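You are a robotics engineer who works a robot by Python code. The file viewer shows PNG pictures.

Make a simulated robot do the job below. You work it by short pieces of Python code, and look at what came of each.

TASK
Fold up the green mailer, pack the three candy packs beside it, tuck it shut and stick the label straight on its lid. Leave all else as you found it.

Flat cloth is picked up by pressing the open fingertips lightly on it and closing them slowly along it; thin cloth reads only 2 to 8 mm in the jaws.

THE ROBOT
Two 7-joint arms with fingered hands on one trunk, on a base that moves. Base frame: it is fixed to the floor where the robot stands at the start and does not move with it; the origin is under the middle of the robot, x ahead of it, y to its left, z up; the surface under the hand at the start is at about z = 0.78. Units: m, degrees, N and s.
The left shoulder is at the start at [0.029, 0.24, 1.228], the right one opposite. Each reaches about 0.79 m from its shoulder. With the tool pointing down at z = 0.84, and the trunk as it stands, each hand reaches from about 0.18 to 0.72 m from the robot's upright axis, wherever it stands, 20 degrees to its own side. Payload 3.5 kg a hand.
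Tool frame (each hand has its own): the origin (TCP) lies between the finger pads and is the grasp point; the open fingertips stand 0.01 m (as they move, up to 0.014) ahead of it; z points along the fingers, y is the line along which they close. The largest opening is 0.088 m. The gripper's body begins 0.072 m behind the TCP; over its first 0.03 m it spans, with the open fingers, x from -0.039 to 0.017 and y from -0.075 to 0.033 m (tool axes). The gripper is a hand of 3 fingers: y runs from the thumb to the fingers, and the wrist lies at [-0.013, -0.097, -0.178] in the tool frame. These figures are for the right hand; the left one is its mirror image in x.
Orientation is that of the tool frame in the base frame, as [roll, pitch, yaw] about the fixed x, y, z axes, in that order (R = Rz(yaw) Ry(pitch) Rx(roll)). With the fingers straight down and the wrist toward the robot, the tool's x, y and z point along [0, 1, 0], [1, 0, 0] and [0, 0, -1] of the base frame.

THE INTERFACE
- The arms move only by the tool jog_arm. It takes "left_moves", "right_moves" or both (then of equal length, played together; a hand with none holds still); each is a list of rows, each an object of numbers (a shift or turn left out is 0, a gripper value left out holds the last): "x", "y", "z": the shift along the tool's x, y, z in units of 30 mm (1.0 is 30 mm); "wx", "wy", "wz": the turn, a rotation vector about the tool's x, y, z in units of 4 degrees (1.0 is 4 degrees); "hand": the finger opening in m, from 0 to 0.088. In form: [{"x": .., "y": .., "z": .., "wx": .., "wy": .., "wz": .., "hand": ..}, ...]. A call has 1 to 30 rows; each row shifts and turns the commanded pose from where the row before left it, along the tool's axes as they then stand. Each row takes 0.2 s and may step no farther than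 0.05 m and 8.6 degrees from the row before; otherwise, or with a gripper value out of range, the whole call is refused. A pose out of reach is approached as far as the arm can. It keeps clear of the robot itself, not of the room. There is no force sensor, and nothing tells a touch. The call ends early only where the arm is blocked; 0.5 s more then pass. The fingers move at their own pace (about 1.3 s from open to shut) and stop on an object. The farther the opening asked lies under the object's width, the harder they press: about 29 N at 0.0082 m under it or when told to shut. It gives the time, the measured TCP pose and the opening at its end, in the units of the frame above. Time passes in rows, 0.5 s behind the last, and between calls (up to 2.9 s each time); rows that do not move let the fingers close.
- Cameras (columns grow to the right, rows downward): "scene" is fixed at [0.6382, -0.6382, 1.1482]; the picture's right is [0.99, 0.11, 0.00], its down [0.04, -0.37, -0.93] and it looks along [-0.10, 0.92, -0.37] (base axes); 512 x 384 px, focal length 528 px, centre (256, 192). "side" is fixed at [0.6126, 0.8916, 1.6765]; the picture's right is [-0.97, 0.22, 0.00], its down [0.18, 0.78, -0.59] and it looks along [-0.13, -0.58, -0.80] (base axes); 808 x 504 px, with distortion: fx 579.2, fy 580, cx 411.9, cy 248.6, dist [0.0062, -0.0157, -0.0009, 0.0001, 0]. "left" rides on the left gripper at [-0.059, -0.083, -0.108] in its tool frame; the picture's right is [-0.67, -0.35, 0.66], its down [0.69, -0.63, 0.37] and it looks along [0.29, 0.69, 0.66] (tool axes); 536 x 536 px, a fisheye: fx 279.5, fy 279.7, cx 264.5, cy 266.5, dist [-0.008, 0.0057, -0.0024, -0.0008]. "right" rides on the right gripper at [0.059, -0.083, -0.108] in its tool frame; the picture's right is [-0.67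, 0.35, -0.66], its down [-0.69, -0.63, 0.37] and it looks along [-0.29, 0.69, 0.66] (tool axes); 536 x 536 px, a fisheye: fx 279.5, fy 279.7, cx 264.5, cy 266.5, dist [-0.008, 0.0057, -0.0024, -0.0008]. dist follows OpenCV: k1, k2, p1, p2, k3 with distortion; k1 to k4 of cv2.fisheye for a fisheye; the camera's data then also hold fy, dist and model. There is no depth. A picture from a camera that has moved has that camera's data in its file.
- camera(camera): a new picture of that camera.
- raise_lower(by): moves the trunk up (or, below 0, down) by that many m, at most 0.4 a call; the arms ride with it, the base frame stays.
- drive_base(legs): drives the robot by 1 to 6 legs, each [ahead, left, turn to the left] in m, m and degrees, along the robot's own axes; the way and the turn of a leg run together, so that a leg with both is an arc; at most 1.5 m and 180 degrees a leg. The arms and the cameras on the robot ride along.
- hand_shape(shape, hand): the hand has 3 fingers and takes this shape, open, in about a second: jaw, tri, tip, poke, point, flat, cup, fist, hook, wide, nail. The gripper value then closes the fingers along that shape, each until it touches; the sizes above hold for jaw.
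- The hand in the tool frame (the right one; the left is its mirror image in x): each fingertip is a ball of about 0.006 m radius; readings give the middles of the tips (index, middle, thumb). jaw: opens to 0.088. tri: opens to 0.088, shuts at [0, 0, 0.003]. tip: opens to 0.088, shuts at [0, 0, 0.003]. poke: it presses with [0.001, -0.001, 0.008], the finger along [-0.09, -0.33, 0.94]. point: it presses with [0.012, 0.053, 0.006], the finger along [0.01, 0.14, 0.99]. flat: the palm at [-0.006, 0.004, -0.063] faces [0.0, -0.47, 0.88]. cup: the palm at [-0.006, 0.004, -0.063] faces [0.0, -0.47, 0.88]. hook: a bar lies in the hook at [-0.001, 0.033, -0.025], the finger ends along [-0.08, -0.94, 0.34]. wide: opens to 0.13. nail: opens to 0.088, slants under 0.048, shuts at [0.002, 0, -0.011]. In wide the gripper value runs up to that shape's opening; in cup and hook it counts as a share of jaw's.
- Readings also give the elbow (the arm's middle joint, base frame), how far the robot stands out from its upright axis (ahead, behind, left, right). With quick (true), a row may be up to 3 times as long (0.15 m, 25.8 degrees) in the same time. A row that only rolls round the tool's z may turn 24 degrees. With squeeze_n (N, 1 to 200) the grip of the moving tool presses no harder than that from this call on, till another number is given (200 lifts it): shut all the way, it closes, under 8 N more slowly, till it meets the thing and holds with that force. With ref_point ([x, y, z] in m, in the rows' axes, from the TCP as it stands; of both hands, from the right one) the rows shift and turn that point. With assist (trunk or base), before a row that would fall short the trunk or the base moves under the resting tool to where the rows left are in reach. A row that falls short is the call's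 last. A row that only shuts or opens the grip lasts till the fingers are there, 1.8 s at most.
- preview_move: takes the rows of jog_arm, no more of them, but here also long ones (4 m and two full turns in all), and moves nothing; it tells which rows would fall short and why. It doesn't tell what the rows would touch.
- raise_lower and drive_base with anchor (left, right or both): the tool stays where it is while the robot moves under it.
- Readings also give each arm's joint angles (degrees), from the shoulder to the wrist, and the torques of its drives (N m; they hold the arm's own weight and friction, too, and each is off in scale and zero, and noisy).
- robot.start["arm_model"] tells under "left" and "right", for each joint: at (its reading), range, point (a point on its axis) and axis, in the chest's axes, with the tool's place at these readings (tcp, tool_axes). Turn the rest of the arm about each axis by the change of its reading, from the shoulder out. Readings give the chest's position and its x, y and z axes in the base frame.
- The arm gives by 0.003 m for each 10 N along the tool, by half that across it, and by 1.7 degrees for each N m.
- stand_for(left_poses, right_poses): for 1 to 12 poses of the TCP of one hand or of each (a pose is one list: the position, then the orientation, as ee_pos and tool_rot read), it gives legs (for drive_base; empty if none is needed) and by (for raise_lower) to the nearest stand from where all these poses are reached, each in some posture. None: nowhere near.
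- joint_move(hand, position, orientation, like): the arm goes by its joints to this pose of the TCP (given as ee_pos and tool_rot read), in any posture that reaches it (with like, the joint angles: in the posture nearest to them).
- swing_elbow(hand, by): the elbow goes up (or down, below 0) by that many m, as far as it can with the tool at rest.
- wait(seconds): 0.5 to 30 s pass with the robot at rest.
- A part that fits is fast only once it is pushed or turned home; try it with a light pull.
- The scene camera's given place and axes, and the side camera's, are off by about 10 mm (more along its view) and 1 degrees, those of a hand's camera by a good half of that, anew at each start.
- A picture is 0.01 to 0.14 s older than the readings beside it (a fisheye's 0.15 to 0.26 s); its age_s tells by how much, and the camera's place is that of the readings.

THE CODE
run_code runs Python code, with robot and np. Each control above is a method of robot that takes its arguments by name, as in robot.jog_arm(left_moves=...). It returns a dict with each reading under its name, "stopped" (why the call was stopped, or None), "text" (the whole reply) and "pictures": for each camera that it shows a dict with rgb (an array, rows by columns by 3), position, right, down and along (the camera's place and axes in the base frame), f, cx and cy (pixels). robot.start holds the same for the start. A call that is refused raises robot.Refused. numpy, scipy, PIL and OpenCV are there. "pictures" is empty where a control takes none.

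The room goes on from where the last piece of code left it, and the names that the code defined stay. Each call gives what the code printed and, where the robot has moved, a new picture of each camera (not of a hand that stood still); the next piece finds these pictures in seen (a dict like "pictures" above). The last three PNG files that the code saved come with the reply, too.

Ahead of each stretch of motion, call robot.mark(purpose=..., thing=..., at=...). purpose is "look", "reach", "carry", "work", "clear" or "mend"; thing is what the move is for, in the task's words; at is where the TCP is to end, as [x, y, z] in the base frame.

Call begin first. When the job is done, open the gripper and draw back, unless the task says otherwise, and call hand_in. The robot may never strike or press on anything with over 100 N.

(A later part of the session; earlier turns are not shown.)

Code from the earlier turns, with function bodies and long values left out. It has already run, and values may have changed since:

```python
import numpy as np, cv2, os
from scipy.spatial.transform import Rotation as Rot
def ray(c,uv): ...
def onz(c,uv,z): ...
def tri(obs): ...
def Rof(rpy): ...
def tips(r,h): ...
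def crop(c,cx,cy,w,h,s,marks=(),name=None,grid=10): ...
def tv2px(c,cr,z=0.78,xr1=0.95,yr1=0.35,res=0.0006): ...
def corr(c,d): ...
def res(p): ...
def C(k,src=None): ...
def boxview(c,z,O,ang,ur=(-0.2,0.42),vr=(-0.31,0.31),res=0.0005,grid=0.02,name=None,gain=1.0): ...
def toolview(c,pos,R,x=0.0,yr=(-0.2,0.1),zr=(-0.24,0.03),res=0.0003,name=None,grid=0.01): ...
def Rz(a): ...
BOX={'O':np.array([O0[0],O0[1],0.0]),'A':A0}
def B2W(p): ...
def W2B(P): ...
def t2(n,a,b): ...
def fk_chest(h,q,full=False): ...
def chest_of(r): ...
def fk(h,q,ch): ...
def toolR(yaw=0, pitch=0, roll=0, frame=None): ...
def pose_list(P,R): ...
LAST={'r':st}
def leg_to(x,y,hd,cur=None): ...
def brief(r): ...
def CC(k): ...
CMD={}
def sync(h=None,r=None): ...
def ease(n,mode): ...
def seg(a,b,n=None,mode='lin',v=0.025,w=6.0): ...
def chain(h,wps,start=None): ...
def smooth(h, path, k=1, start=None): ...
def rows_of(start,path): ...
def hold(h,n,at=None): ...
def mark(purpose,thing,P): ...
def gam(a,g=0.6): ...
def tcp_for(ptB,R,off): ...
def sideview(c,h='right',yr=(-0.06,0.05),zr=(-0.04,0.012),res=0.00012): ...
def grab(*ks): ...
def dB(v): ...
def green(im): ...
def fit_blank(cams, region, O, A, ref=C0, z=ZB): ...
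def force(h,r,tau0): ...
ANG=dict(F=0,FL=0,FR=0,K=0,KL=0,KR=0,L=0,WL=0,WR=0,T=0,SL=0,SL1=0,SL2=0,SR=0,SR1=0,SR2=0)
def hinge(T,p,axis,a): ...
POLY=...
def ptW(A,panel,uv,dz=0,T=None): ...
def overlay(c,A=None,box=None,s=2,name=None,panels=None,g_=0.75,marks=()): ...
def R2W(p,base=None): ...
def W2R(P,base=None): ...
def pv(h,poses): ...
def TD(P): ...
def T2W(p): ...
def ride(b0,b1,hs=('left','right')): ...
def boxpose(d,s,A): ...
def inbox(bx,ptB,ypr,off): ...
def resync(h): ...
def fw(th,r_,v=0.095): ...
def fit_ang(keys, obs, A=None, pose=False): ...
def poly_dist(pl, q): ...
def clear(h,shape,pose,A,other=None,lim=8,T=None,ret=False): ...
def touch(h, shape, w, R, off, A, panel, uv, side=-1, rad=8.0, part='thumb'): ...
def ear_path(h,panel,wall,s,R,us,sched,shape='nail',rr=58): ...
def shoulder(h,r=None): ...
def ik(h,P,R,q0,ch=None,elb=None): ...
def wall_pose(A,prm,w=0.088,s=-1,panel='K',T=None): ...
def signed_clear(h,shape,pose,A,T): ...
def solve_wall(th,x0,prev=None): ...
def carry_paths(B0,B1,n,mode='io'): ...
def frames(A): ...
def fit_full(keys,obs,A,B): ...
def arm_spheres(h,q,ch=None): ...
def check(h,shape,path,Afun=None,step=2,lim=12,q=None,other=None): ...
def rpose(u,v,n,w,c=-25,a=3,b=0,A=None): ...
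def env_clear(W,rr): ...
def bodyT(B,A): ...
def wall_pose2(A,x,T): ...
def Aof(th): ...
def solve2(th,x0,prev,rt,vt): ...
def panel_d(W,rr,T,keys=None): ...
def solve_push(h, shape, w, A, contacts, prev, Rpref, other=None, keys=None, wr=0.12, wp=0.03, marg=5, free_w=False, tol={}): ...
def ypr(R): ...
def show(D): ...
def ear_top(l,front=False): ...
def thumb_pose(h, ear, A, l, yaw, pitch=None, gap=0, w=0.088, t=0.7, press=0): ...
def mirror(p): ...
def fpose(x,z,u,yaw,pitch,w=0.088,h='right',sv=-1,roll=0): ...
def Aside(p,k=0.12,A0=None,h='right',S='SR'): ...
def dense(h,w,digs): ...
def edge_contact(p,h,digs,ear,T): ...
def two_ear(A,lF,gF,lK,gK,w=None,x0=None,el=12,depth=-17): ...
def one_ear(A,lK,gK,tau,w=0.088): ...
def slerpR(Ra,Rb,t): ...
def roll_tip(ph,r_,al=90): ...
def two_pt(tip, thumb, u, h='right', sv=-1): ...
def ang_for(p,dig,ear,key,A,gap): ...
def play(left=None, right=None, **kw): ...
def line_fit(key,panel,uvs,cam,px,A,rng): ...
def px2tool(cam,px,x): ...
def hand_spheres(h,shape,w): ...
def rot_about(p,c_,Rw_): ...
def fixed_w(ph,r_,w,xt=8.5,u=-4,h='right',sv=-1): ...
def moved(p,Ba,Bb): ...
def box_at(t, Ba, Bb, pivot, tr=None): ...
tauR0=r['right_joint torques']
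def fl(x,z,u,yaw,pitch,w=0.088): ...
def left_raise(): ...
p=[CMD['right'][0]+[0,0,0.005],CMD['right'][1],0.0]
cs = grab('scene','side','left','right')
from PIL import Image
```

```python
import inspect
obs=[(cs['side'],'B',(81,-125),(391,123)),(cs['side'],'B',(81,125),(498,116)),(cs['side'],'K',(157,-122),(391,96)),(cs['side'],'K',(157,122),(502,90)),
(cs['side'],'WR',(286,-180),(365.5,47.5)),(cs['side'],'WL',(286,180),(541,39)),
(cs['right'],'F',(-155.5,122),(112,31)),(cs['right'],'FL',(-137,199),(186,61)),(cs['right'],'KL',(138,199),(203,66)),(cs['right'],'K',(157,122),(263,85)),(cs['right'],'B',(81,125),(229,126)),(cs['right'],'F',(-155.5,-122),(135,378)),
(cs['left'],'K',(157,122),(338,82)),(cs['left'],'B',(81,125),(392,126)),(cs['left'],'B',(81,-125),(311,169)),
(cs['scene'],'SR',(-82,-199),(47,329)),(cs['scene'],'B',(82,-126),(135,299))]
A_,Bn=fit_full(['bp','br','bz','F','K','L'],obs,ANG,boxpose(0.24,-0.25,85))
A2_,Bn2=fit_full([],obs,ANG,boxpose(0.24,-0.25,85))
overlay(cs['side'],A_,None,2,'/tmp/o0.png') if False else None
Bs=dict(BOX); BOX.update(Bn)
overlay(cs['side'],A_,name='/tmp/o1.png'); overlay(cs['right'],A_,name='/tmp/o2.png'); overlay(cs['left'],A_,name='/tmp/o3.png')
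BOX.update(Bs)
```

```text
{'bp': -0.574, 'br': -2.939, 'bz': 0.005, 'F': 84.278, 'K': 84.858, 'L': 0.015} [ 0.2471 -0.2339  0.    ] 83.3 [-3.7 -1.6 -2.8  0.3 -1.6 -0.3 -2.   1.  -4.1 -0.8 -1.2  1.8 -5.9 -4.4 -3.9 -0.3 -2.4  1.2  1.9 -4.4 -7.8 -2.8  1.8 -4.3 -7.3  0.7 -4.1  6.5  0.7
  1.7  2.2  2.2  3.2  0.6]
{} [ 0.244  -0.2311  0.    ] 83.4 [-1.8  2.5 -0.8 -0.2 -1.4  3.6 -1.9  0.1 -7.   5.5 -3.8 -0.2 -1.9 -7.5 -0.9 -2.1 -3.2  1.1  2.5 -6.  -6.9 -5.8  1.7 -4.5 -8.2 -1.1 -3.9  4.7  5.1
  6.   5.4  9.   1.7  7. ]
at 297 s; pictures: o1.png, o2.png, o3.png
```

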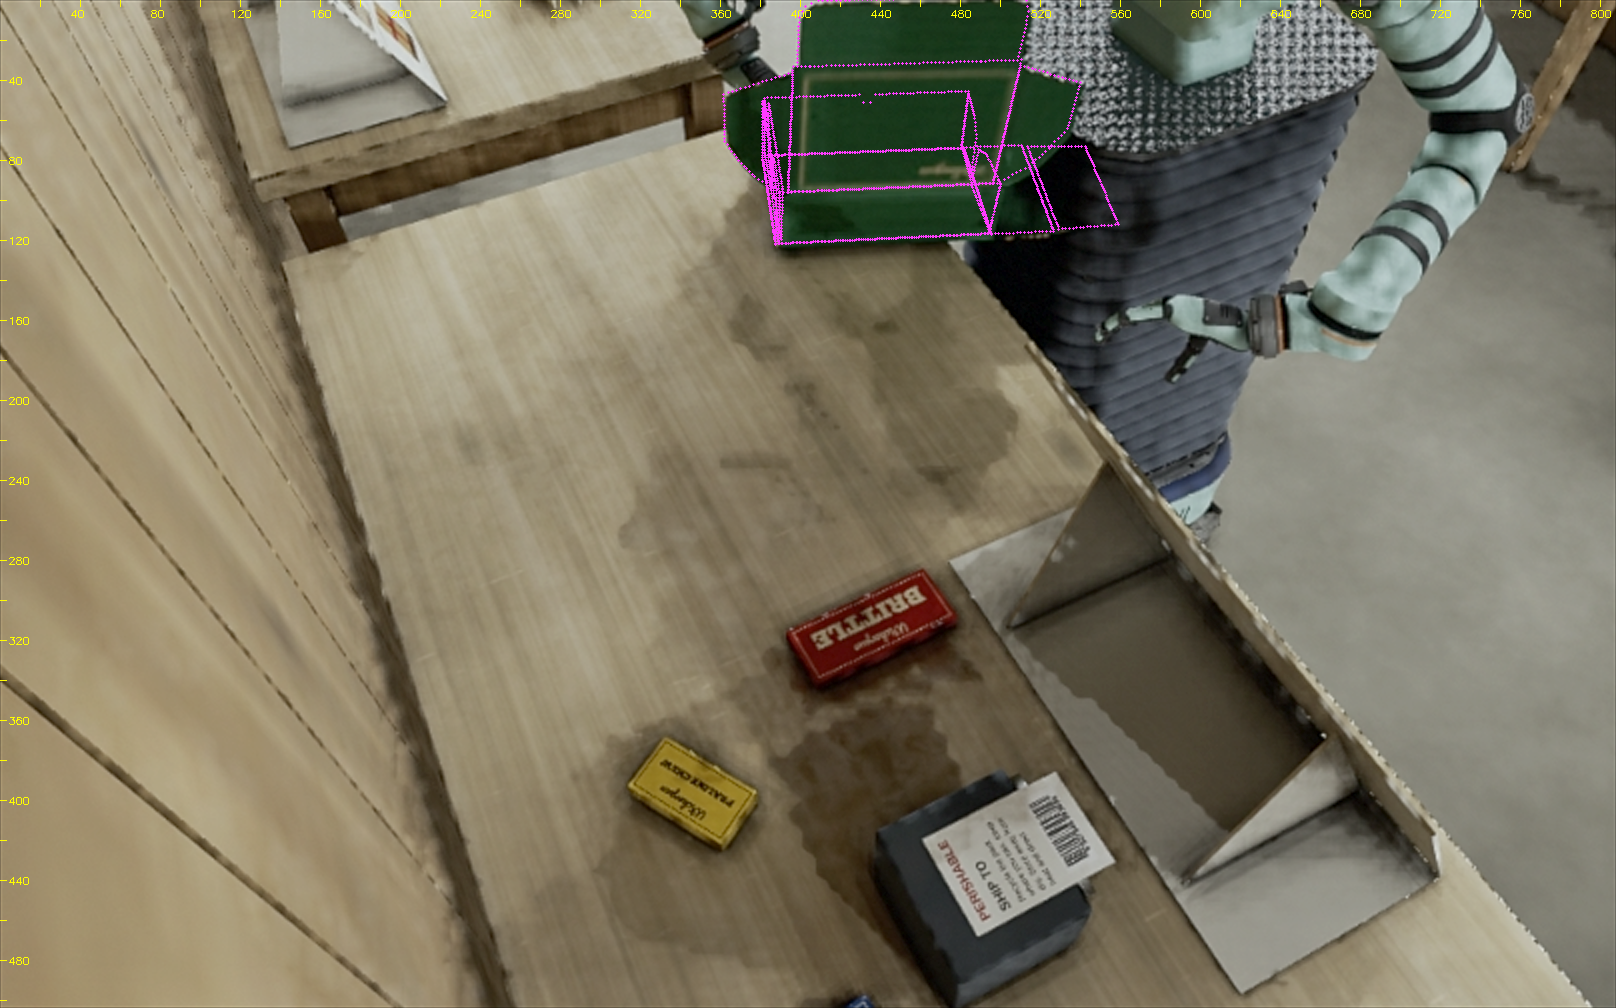

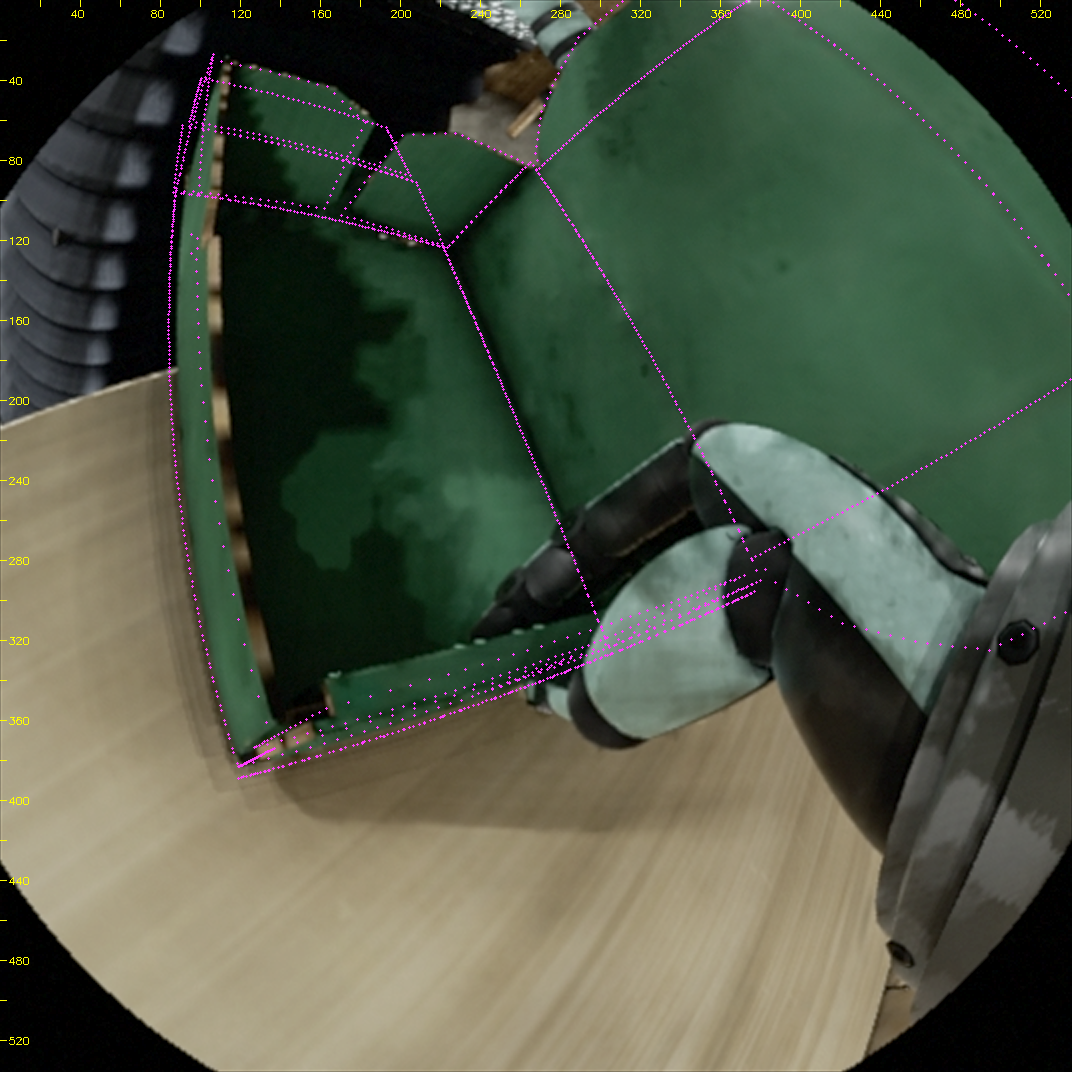

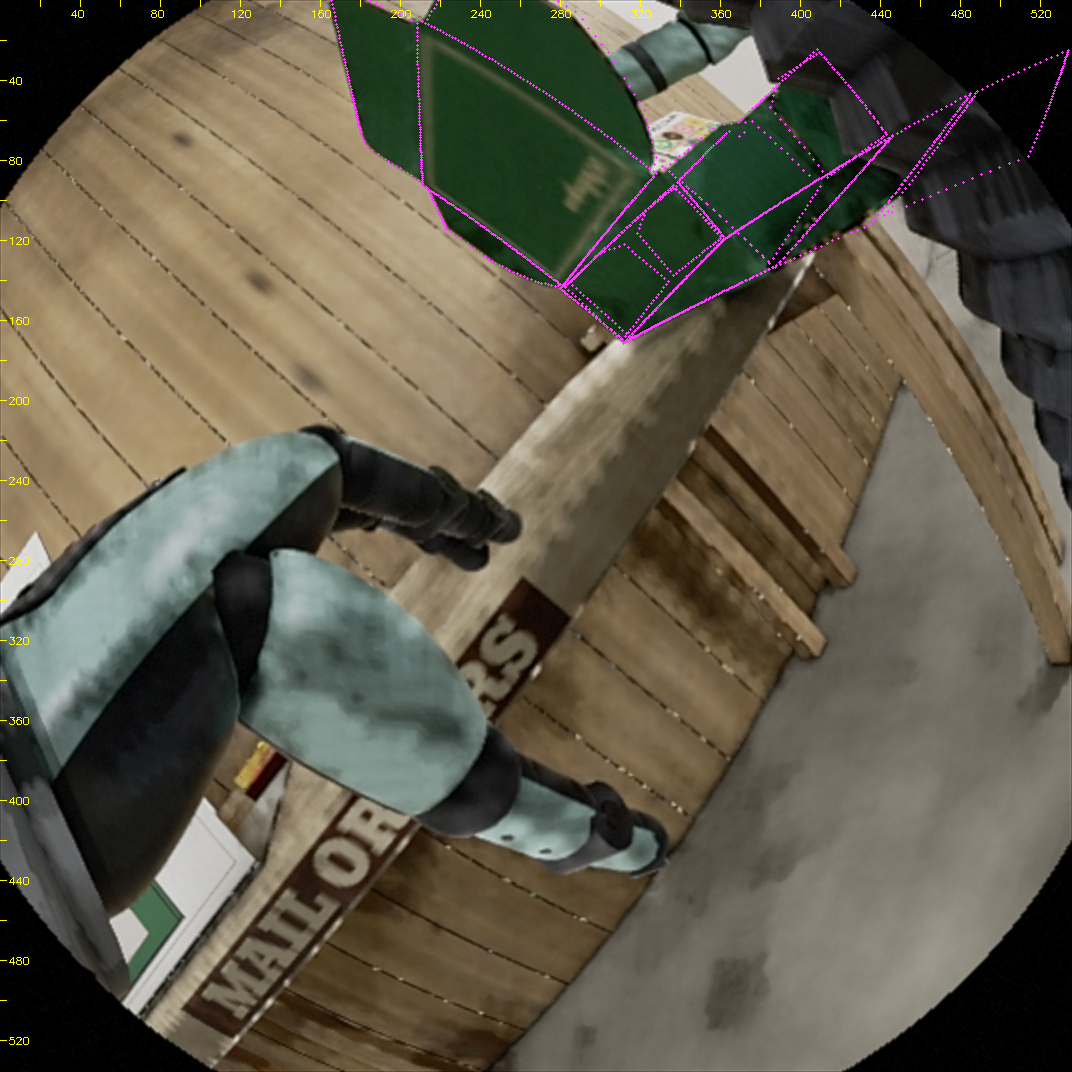

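```python
a=gam(crop(cs['side'],530,110,140,110,8),0.45); Image.fromarray(a).save('/tmp/a.png')
b=gam(crop(cs['left'],420,100,200,180,5),0.5); Image.fromarray(b).save('/tmp/b.png')
c_=gam(crop(cs['right'],160,70,260,140,5),0.4); Image.fromarray(c_).save('/tmp/c.png')
```

```text
at 297 s; pictures: a.png, b.png, c.png
```

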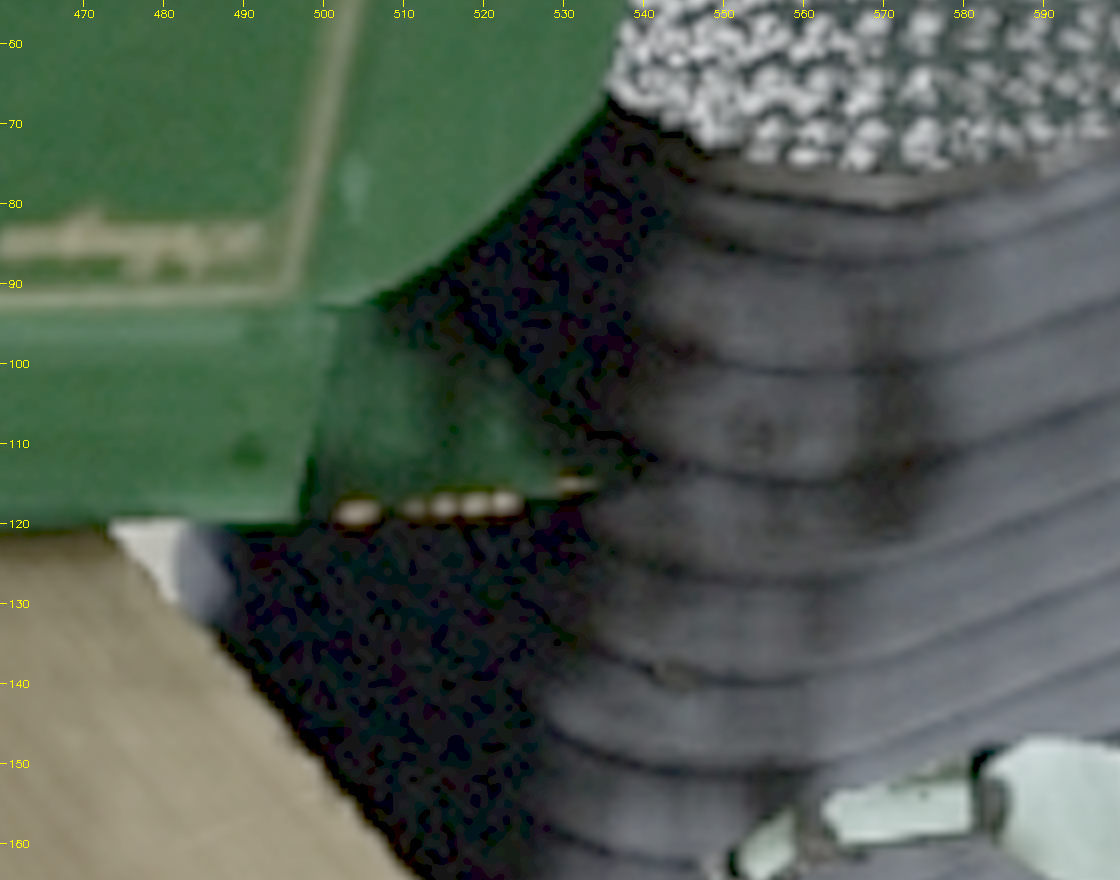

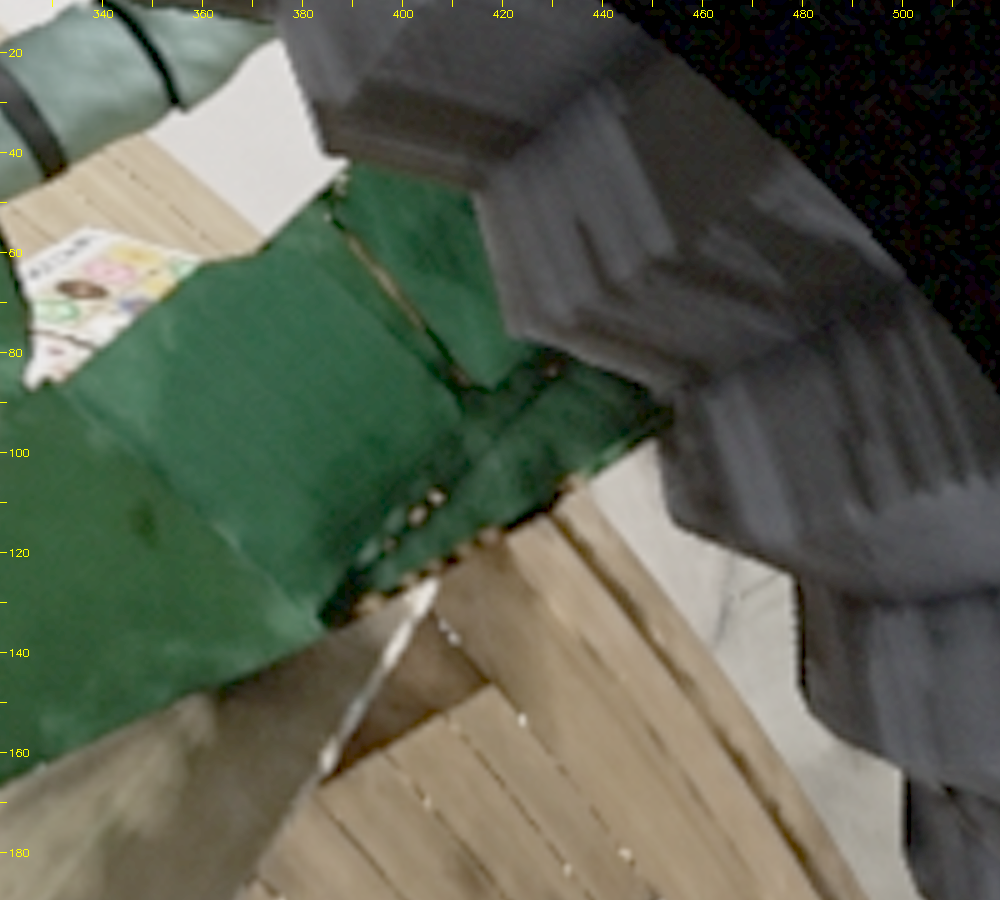

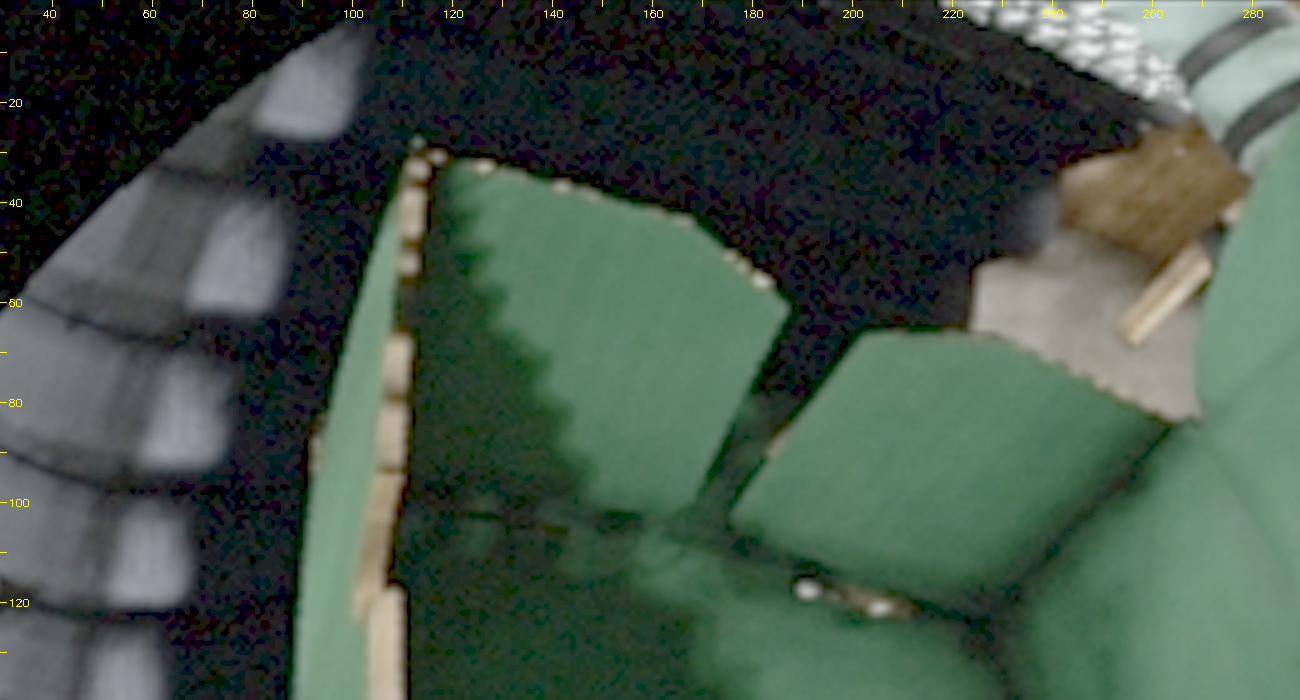

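```python
B1=boxpose(0.315,-0.168,33.0)
Bn={'O':(Bn['O']+Bn2['O'])/2,'A':83.3}
BOX.update(Bn)
print('tips in box',np.round(W2B(tips(LAST['r'],'right'))*1000,1))
R0_=[np.array(CMD['right'][0]),np.array(CMD['right'][1]),CMD['right'][2]]
pv_=np.array([0,-0.121])
def rec_box(t):
    a=np.interp(t,[0,0.12,0.25,0.85,1],[0,0.02,0.13,0.92,1]); 
    B=box_at(a,Bn,B1,pv_)
    bul=0.062*np.interp(t,[0,0.08,0.2,0.3,0.55,0.8,0.92,1],[0,0.3,0.85,1,1,0.45,0.08,0])
    B['O']=B['O']+Rz(13)@np.array([bul,0,0]); return B
N=20
pinchW=B2W([0,-0.121,0.838])
def rec_pose(t):
    f=min(1,t/0.2)
    Rr=Rot.from_rotvec(np.radians(2.0*f)*(Rz(Bn['A'])@np.array([1,0,0.]))).as_matrix()
    p=[pinchW+Rr@(R0_[0]-pinchW)+[0,0,-0.001*f],Rr@R0_[1],R0_[2]]
    return moved(p,Bn,rec_box(t))
recP=[rec_pose((i+1)/N) for i in range(N)]
q=LAST['r']['right_joint angles']
for i in range(0,N,2):
    B=rec_box((i+2)/N); BOX.update(B)
    print(i+1,np.round(TD(B['O'])[:2],3),round(B['A'],1),'corner',np.round(TD(ptW(ANG,'SL2',(-78,283)))[:2],3),np.round(TD(ptW(ANG,'SL2',(78,283)))[:2],3),'| L:',clear('left','wide',CMD['left'],ANG,lim=25))
    check('right','jaw',[recP[i+1]],step=5,q=q)
BOX.update(Bn)
print(play(right=recP,preview=True))
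```

```text
tips in box [[ -21.5 -109.9  840.3]
 [  -3.3 -109.4  836.3]
 [  -7.6 -123.9  841.4]]
1 [ 0.27  -0.231] 82.5 corner [-0.022 -0.205] [ 0.033 -0.059] | L: 
0 [48, 31, -31, 83, 117, -109, -32]  FR:thumb0=-7 KR:middle0=8 SR:thumb0=-6 SR1:thumb1=-6 SR2:thumb0=-7 
0 [48, 31, -31, 83, 117, -109, -32]  FR:thumb0=-7 KR:middle0=8 SR:thumb0=-6 SR1:thumb1=-6 SR2:thumb0=-7 
3 [ 0.301 -0.225] 78.9 corner [ 0.011 -0.18 ] [ 0.075 -0.038] | L: 
0 [51, 29, -30, 75, 116, -108, -33]  FR:thumb0=-7 KR:middle0=8 SR:thumb0=-7 SR1:thumb1=-6 SR2:thumb0=-7 
0 [51, 29, -30, 75, 116, -108, -33]  FR:thumb0=-7 KR:middle0=8 SR:thumb0=-7 SR1:thumb1=-6 SR2:thumb0=-7 
5 [ 0.316 -0.215] 73.4 corner [ 0.031 -0.144] [ 0.108 -0.008] | L: 
0 [51, 29, -29, 76, 113, -104, -31]  FR:thumb0=-7 KR:middle0=8 SR:thumb0=-7 SR1:thumb1=-6 SR2:thumb0=-7 
0 [51, 29, -29, 76, 113, -104, -31]  FR:thumb0=-7 KR:middle0=8 SR:thumb0=-7 SR1:thumb1=-6 SR2:thumb0=-7 
7 [ 0.323 -0.205] 66.8 corner [ 0.048 -0.101] [0.14  0.025] | L: 
0 [48, 29, -28, 80, 108, -100, -26]  FR:thumb0=-7 KR:middle0=8 SR:thumb0=-7 SR1:thumb1=-6 SR2:thumb0=-7 
0 [48, 29, -28, 80, 108, -100, -26]  FR:thumb0=-7 KR:middle0=8 SR:thumb0=-7 SR1:thumb1=-6 SR2:thumb0=-7 
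9 [ 0.331 -0.195] 60.2 corner [ 0.071 -0.06 ] [0.177 0.055] | L: 
0 [46, 30, -27, 84, 103, -97, -20]  FR:thumb0=-7 KR:middle0=8 SR:thumb0=-7 SR1:thumb1=-6 SR2:thumb0=-7 
0 [46, 30, -27, 84, 103, -97, -20]  FR:thumb0=-7 KR:middle0=8 SR:thumb0=-7 SR1:thumb1=-6 SR2:thumb0=-7 
11 [ 0.334 -0.186] 53.6 corner [ 0.091 -0.022] [0.209 0.079] | L: 
0 [43, 30, -26, 90, 98, -94, -13]  FR:thumb0=-7 KR:middle0=8 SR:thumb0=-7 SR1:thumb1=-6 SR2:thumb0=-7 
0 [43, 30, -26, 90, 98, -94, -13]  FR:thumb0=-7 KR:middle0=8 SR:thumb0=-7 SR1:thumb1=-6 SR2:thumb0=-7 
13 [ 0.331 -0.179] 47.0 corner [0.108 0.012] [0.238 0.099] | L: 
0 [38, 30, -25, 97, 91, -93, -4]  FR:thumb0=-7 KR:middle0=8 SR:thumb0=-7 SR1:thumb1=-6 SR2:thumb0=-7 
0 [38, 30, -25, 97, 91, -93, -4]  FR:thumb0=-7 KR:middle0=8 SR:thumb0=-7 SR1:thumb1=-6 SR2:thumb0=-7 
15 [ 0.329 -0.173] 40.3 corner [0.13  0.043] [0.269 0.114] | L: 
0 [34, 28, -23, 103, 85, -94, 4]  FR:thumb0=-7 KR:middle0=8 SR:thumb0=-7 SR1:thumb1=-6 SR2:thumb0=-7 
0 [34, 28, -23, 103, 85, -94, 4]  FR:thumb0=-7 KR:middle0=8 SR:thumb0=-7 SR1:thumb1=-6 SR2:thumb0=-7 
17 [ 0.319 -0.17 ] 35.7 corner [0.138 0.061] [0.282 0.122] | L: 
0 [30, 27, -22, 110, 80, -96, 11]  FR:thumb0=-7 KR:middle0=8 SR:thumb0=-7 SR1:thumb1=-6 SR2:thumb0=-7 
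0 [30, 27, -22, 110, 80, -96, 11]  FR:thumb0=-7 KR:middle0=8 SR:thumb0=-7 SR1:thumb1=-6 SR2:thumb0=-7 
19 [ 0.315 -0.168] 33.0 corner [0.145 0.071] [0.292 0.125] | L: SL2:index0=22
0 [28, 26, -21, 112, 77, -97, 14]  FR:thumb0=-7 KR:middle0=8 SR:thumb0=-7 SR1:thumb1=-6 SR2:thumb0=-7 
0 [28, 26, -21, 112, 77, -97, 14]  FR:thumb0=-7 KR:middle0=8 SR:thumb0=-7 SR1:thumb1=-6 SR2:thumb0=-7 
20 rows; every row is in reach
right fingertips at the last pose, as now bent (base frame): [[0.384, -0.198, 0.839], [0.4, -0.188, 0.835], [0.403, -0.204, 0.84]]
{'stopped': None, 'text': 'every row is in reach\nright fingertips at the last pose, as now bent (base frame): [[0.384, -0.198, 0.839], [0.4, -0.188, 0.835], [0.403, -0.204, 0.84]]', 'every row is in reach': '', 'right fingertips at the last pose, as now bent (base frame)': [[0.384, -0.198, 0.839], [0.4, -0.188, 0.835], [0.403, -0.204, 0.84]], 'pictures': {}}
at 299 s; pictures: scene, side
```

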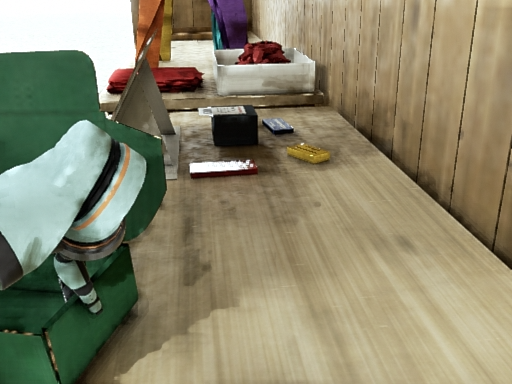

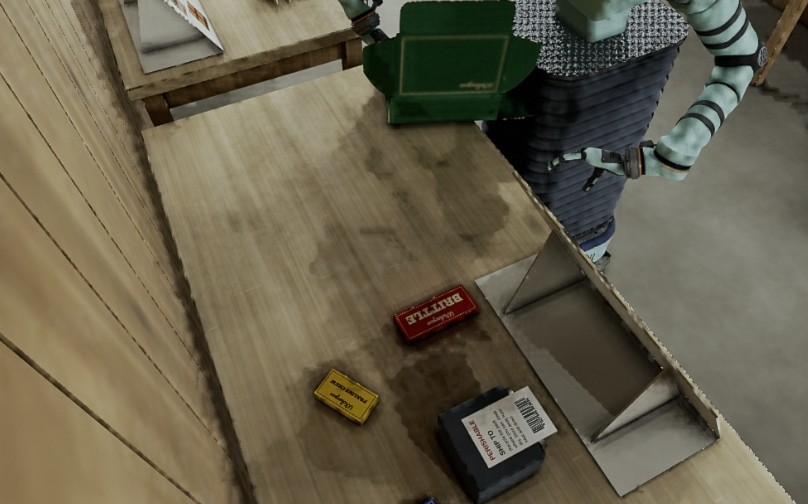

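```python
mark('mend','green mailer',recP[-1][0])
r=play(right=recP[:12])
print(r['right_fingertips'])
cs=grab('scene','side','left','right')
BOX.update(rec_box(12/20))
overlay(cs['side'],ANG,box=(300,0,620,200),s=4,name='/tmp/o1.png'); overlay(cs['right'],ANG,name='/tmp/o2.png')
```

```text
t 302.7 stopped None base [-0.0577, -0.2051, 12.7]
  left B [0.2865 0.2375 0.7779] [146.3, -0.2, 67.0] w 0.0816 wide q [-40.9, 12.8, 20.6, 121.0, 120.5, -66.4, -71.1] elb [0.1542 0.6036 0.9476]
  right B [ 0.0014 -0.1546  0.8384] [178.7, -2.2, -177.7] w 0.0016 jaw q [43.0, 30.4, -27.0, 89.8, 98.7, -93.8, -12.7] elb [-0.3147 -0.0152  0.9563]
  err right [-0.1  0.9 -1.9] [-0.   0.6 -0.5] tipsB [[-0.0016, -0.1509, 0.8381], [0.0149, -0.1621, 0.8342], [0.0004, -0.1707, 0.8396]]
[[0.0041, -0.0024, 0.0004], [-0.0097, 0.0121, 0.0041], [-0.0157, -0.0034, -0.0019]]
at 305 s; pictures: scene, right, side, o1.png, o2.png
```

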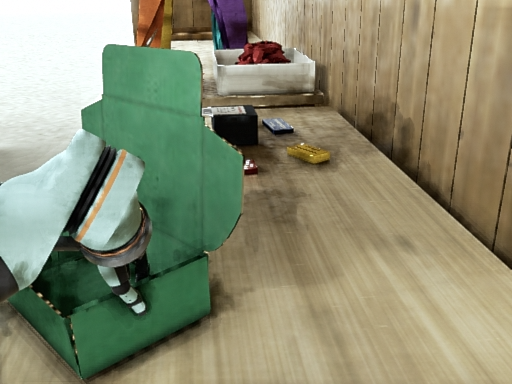

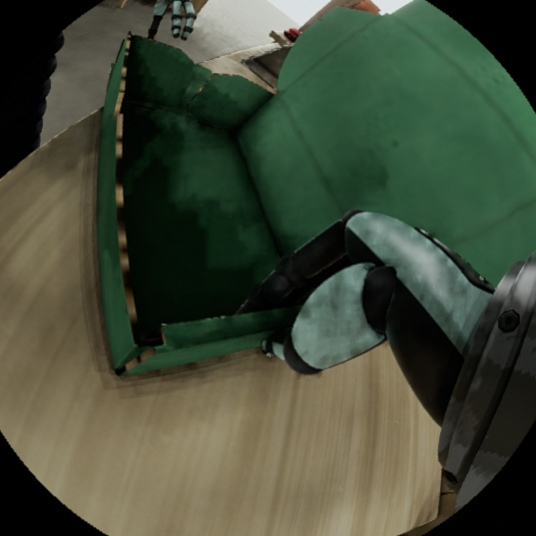

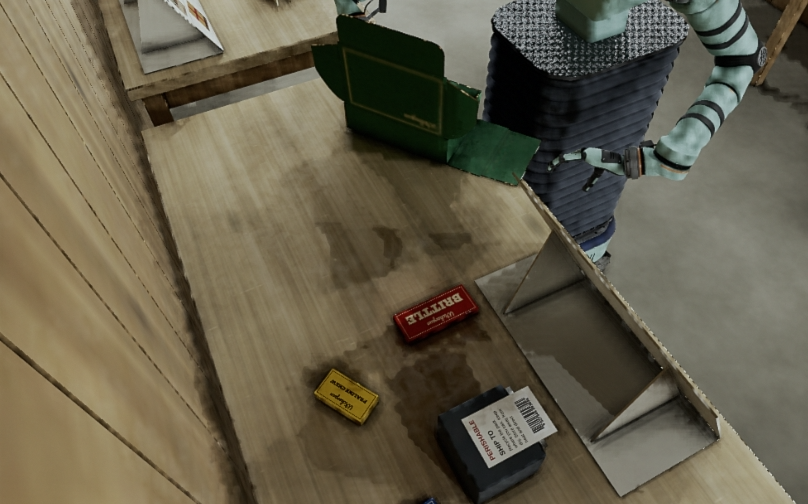

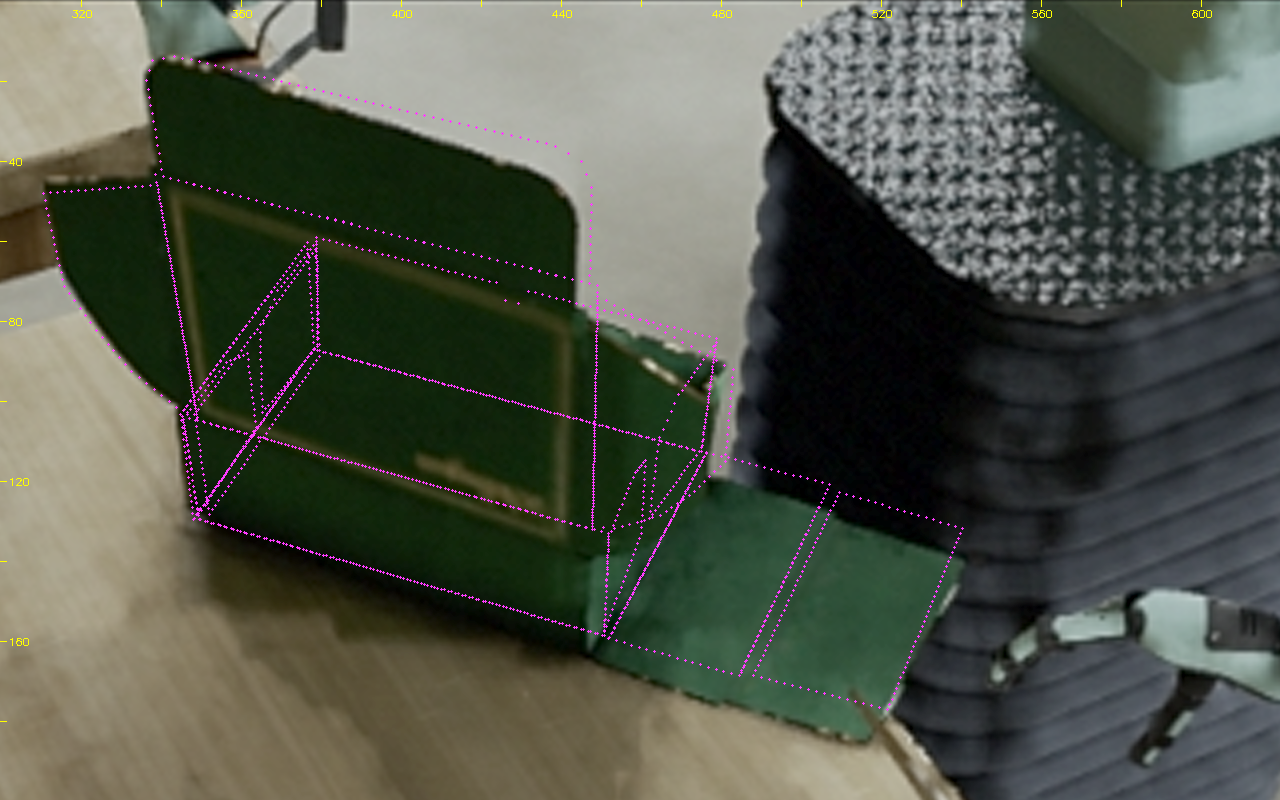

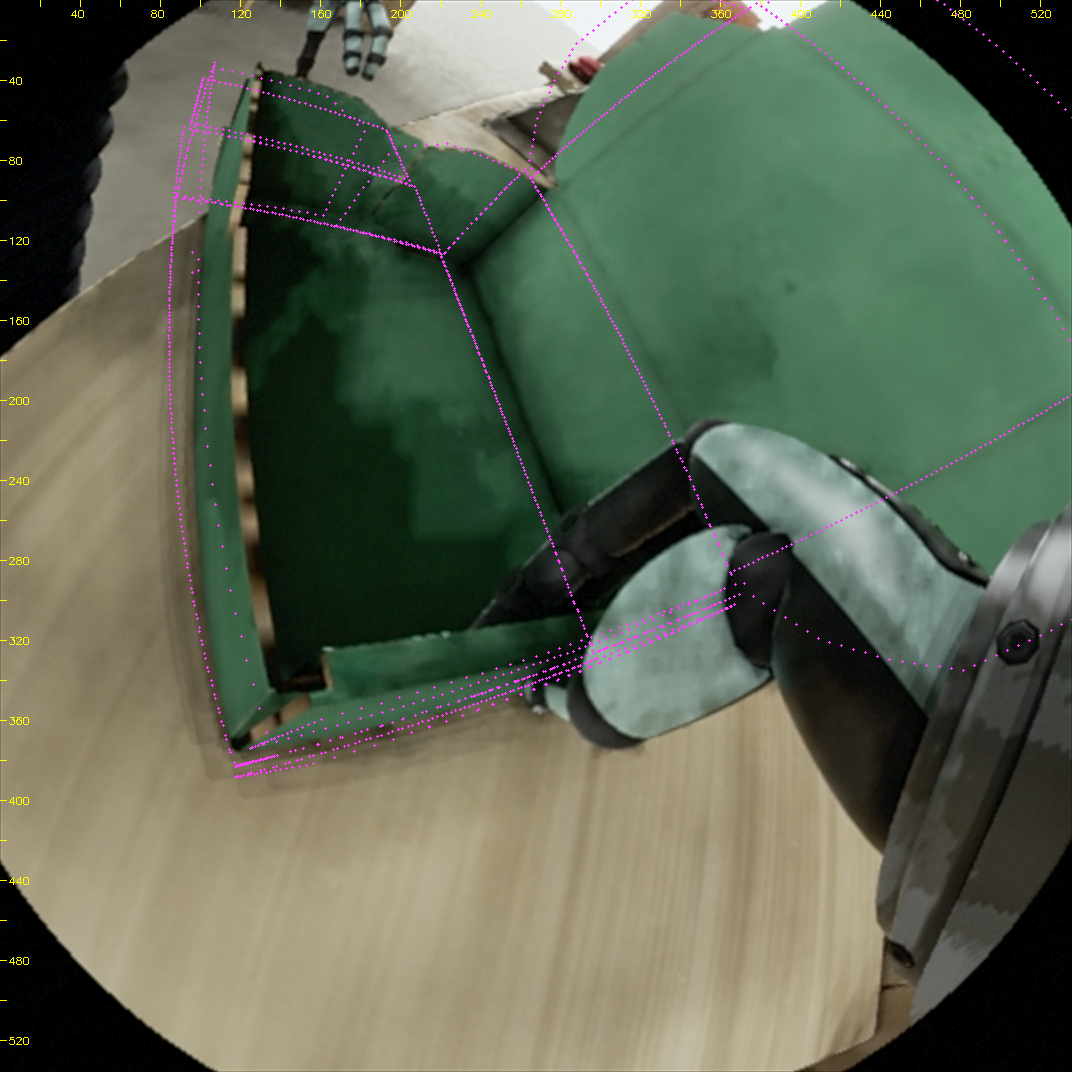

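```python
obs=[(cs['side'],'B',(81,-125),(347,130)),(cs['side'],'B',(81,125),(447,163)),(cs['side'],'SL2',(78,279),(516,185.5)),(cs['side'],'SL2',(-78,279),(540.5,140)),
(cs['side'],'WR',(286,-180),(311,45)),(cs['side'],'B',(-81,125),(477,119)),
(cs['right'],'F',(-155.5,122),(130,34)),(cs['right'],'K',(157,122),(273,93)),(cs['right'],'B',(81,125),(236,131)),(cs['right'],'F',(-155.5,-122),(137,346)),(cs['right'],'B',(-81,-125),(120,373)),
(cs['scene'],'SR',(-82,-199),(71,318)),(cs['scene'],'B',(82,-126),(211,314)),(cs['scene'],'B',(-82,-126),(83,380)),(cs['scene'],'SR',(82,-199),(208,252))]
A_,Bm=fit_full(['bp','br','bz','L'],obs,ANG,dict(BOX))
print(POLY['SL2'],POLY['SL'])
```

```text
{'bp': -0.486, 'br': -0.99, 'bz': 0.003, 'L': -2.326} [ 0.3412 -0.1776  0.    ] 49.5 [-0.9 -2.7 -0.   0.9 -1.   2.  -0.8  1.3 -0.9 -0.8 -0.7  0.1 -1.9 -2.1  2.4 -2.2 -2.4  0.4 -0.1 -0.4 -0.3 -0.3  2.  -0.7  0.2 -2.1  1.9 -0.6 -1.2
  5.5]
[(-78, 206), (-75, 279), (76, 279), (79, 206)] [(-82, 125), (-82, 199), (82, 199), (82, 125)]
at 305 s; pictures: none, as the robot has not moved
```

```python
BOX.update(Bm)
B2=box_at(1,Bm,boxpose(0.305,-0.168,35.5),pv_)
R1_=[np.array(CMD['right'][0]),np.array(CMD['right'][1]),0.0]
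pinchW=B2W([0,-0.121,0.838])
def p2(t,tz):
    Rr=Rot.from_rotvec(np.radians(-1.0*tz)*(Rz(Bm['A'])@np.array([1,0,0.]))).as_matrix()
    p=[pinchW+Rr@(R1_[0]-pinchW)+[0,0,-0.0055*tz],Rr@R1_[1],0.0]
    return moved(p,Bm,box_at(t,Bm,B2,pv_))
pp=[p2(t,tz) for t,tz in [(0.1,0),(0.28,0),(0.48,0),(0.68,0),(0.85,0.1),(0.96,0.4),(1,0.75),(1,1)]]
BOX.update(B2); print(clear('left','wide',CMD['left'],ANG,lim=40))
mark('mend','green mailer',pp[-1][0])
r=play(right=pp)
print(r['right_fingertips'], force('right',r,tauR0))
cs=grab('scene','side','left','right')
overlay(cs['side'],ANG,box=(300,0,620,220),s=4,name='/tmp/o1.png'); overlay(cs['left'],ANG,name='/tmp/o2.png')
```

```text
SL2:index0=21
t 307.8 stopped None base [-0.0577, -0.2051, 12.7]
  left B [-0.0632  0.3348  0.7778] [146.3, -0.2, 67.0] w 0.0816 wide q [-40.9, 12.8, 20.6, 121.0, 120.5, -66.3, -71.0] elb [-0.4279  0.4831  0.9474]
  right B [-0.0225 -0.1151  0.8344] [179.6, -0.9, 168.1] w 0.0023 jaw q [30.9, 33.6, -27.7, 111.8, 82.7, -90.4, 9.3] elb [-0.3454 -0.2874  0.9266]
  err right [-0.6  0.5 -0.3] [ 0.2  0.1 -0.3] tipsB [[-0.0274, -0.1107, 0.834], [-0.0084, -0.1139, 0.8305], [-0.0176, -0.1283, 0.8351]]
[[0.0066, -0.0006, 0.0005], [-0.0087, 0.0112, 0.0038], [-0.013, -0.0053, -0.0009]] [-0.6805  0.5377  2.2519]
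at 310 s; pictures: scene, right, side, o1.png, o2.png
```

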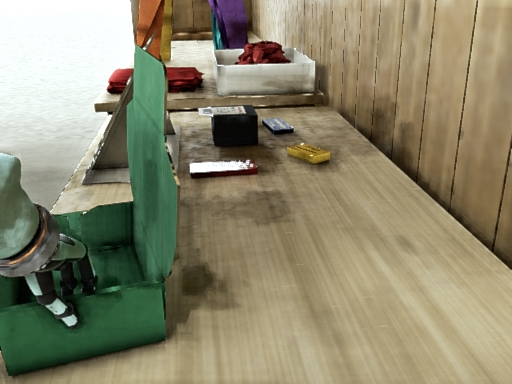

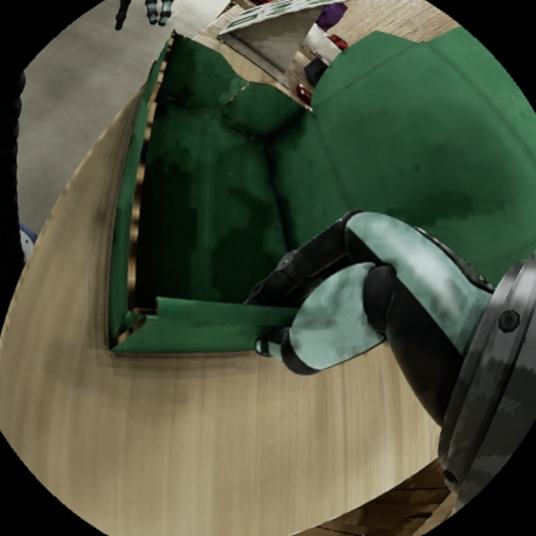

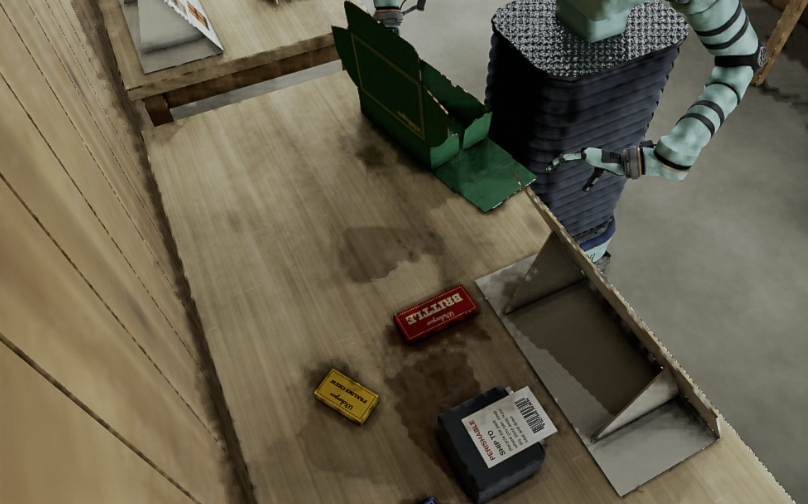

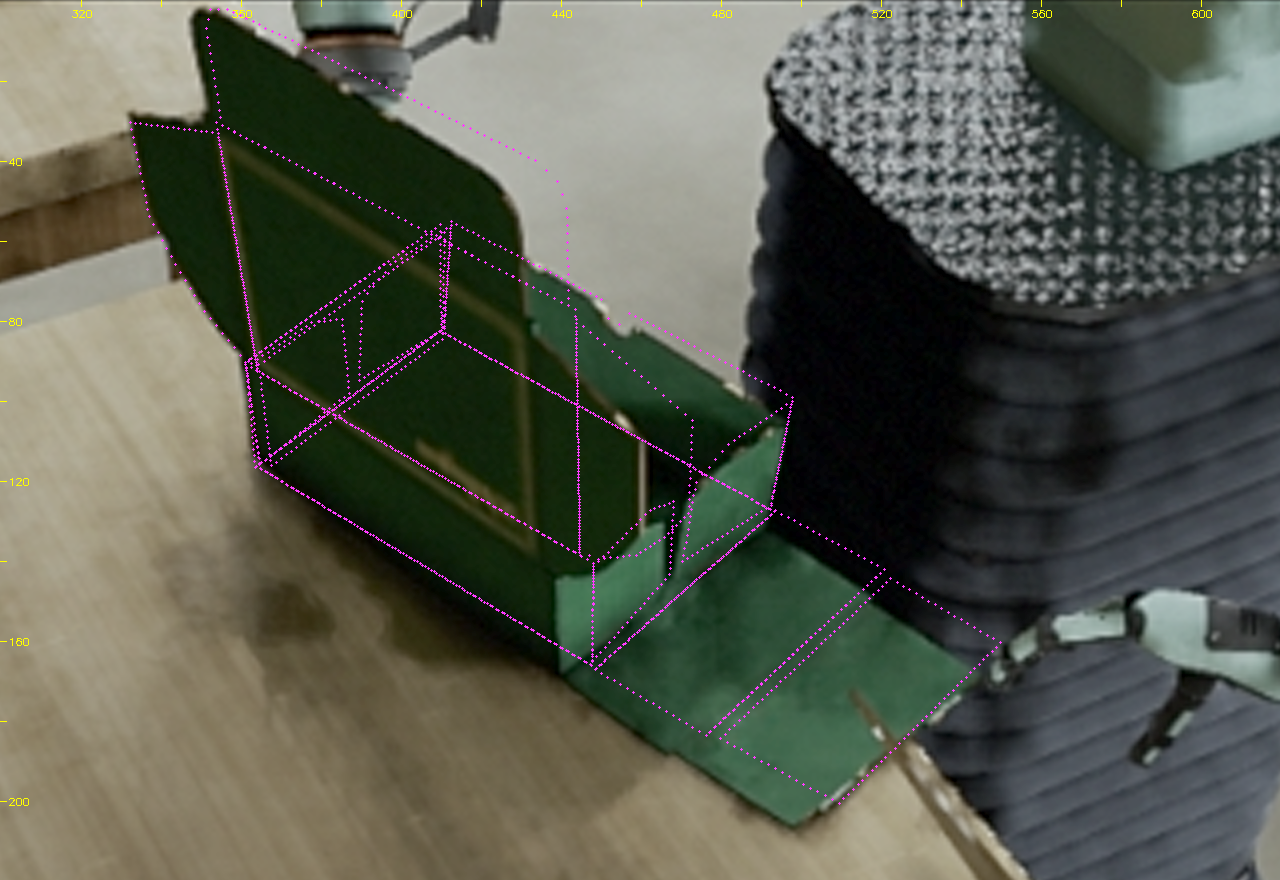

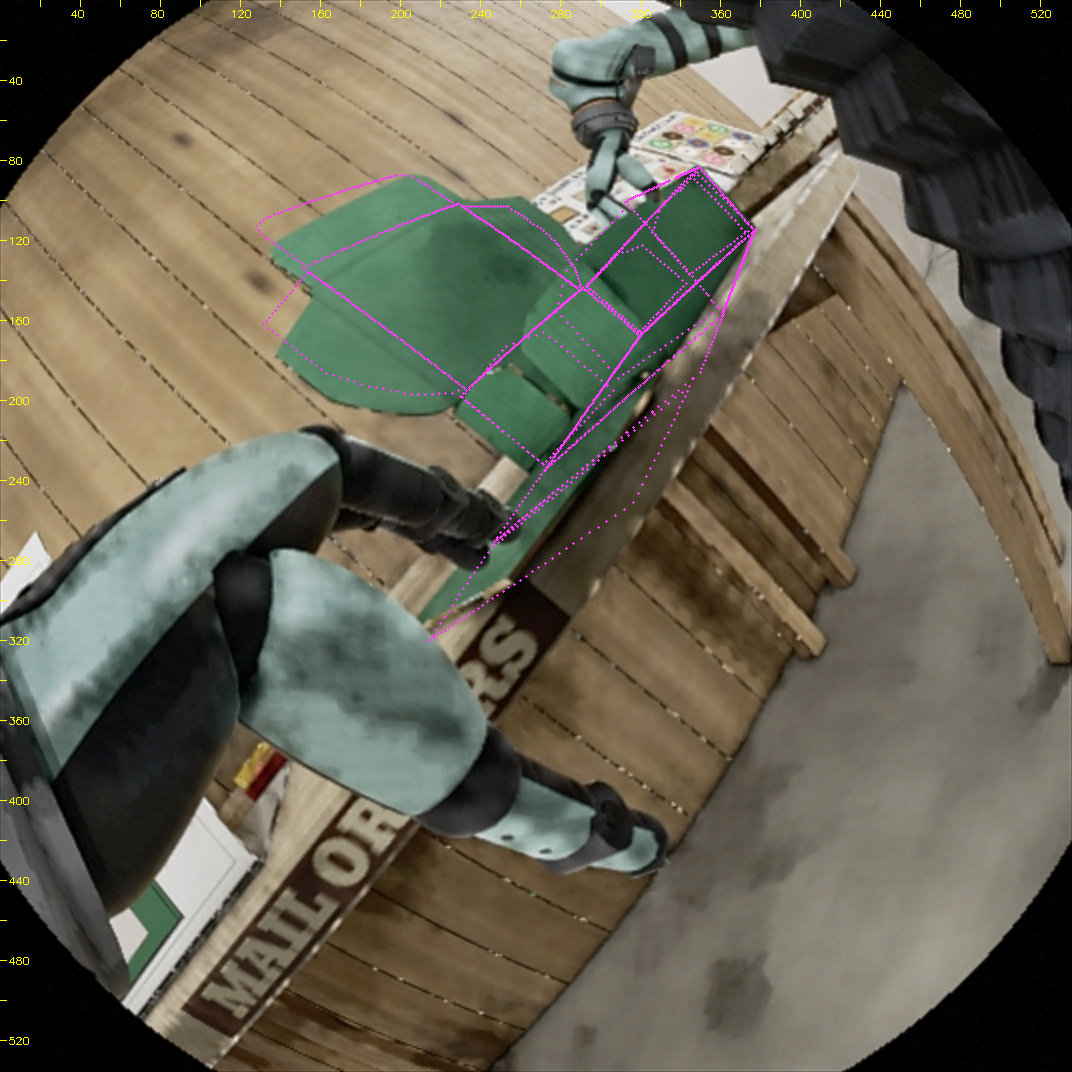

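```python
obs=[(cs['side'],'B',(81,-125),(362,117)),(cs['side'],'B',(81,125),(440,168)),(cs['side'],'SL2',(76,279),(498.5,206.5)),(cs['side'],'SL2',(-75,279),(542,167)),
(cs['side'],'WR',(286,-180),(332,28.5)),(cs['side'],'B',(-81,125),(489,131)),(cs['side'],'K',(157,122),(438.5,144)),
(cs['right'],'F',(-155.5,122),(174,31)),(cs['right'],'K',(157,122),(309,109)),(cs['right'],'B',(81,125),(267,143)),(cs['right'],'B',(-81,-125),(111,350)),
(cs['scene'],'B',(82,-126),(166,339)),(cs['scene'],'B',(-82,-126),(8,374)),(cs['scene'],'SR',(82,-199),(164,281))]
A_,Bm=fit_full(['bp','br','bz','L'],obs,ANG,dict(BOX))
A2_,Bm2=fit_full(['L'],obs,ANG,dict(BOX))
BOX.update(Bm2)
print(TD(ptW(ANG,'SL2',(-75,279))),TD(ptW(ANG,'SL2',(76,279))),TD(ptW(ANG,'B',(-81,125))),TD(ptW(ANG,'B',(-81,-125))))
print(np.round(W2B(tips(LAST['r'],'right'))*1000,1))
Image.fromarray(gam(crop(cs['side'],490,160,140,110,8),0.7)).save('/tmp/a.png')
```

```text
{'bp': 1.724, 'br': 1.44, 'bz': -0.0, 'L': 1.221} [ 0.3181 -0.1644  0.    ] 27.8 [-0.6 -2.7 -5.1  2.3 -9.2  2.5 -2.5  3.9 -1.2 -2.2 -0.8  2.6 -6.5 -0.1 -1.4 -8.1 -3.2 -6.3 -7.6 -6.4  2.2  0.   0.8  1.3  1.9  1.1 -0.1  3.4]
{'L': -3.044} [ 0.319  -0.1646  0.    ] 27.6 [ -1.   -4.   -5.8   3.3 -10.4   5.   -3.9   8.1  -1.6  -2.7  -1.5   5.4  -5.7   0.9  -6.7  -2.6  -5.5  -6.   -8.1  -4.4   2.3   0.4   1.   -1.
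   2.4   2.1  -2.2   0.4]
[0.1762 0.0865 0.7818] [0.3223 0.1245 0.7818] [ 0.2091 -0.064   0.7818] [ 0.272  -0.306   0.7818]
[[ -26.3 -113.2  834. ]
 [  -7.  -113.7  830.5]
 [ -14.2 -129.3  835.1]]
at 310 s; pictures: a.png
```

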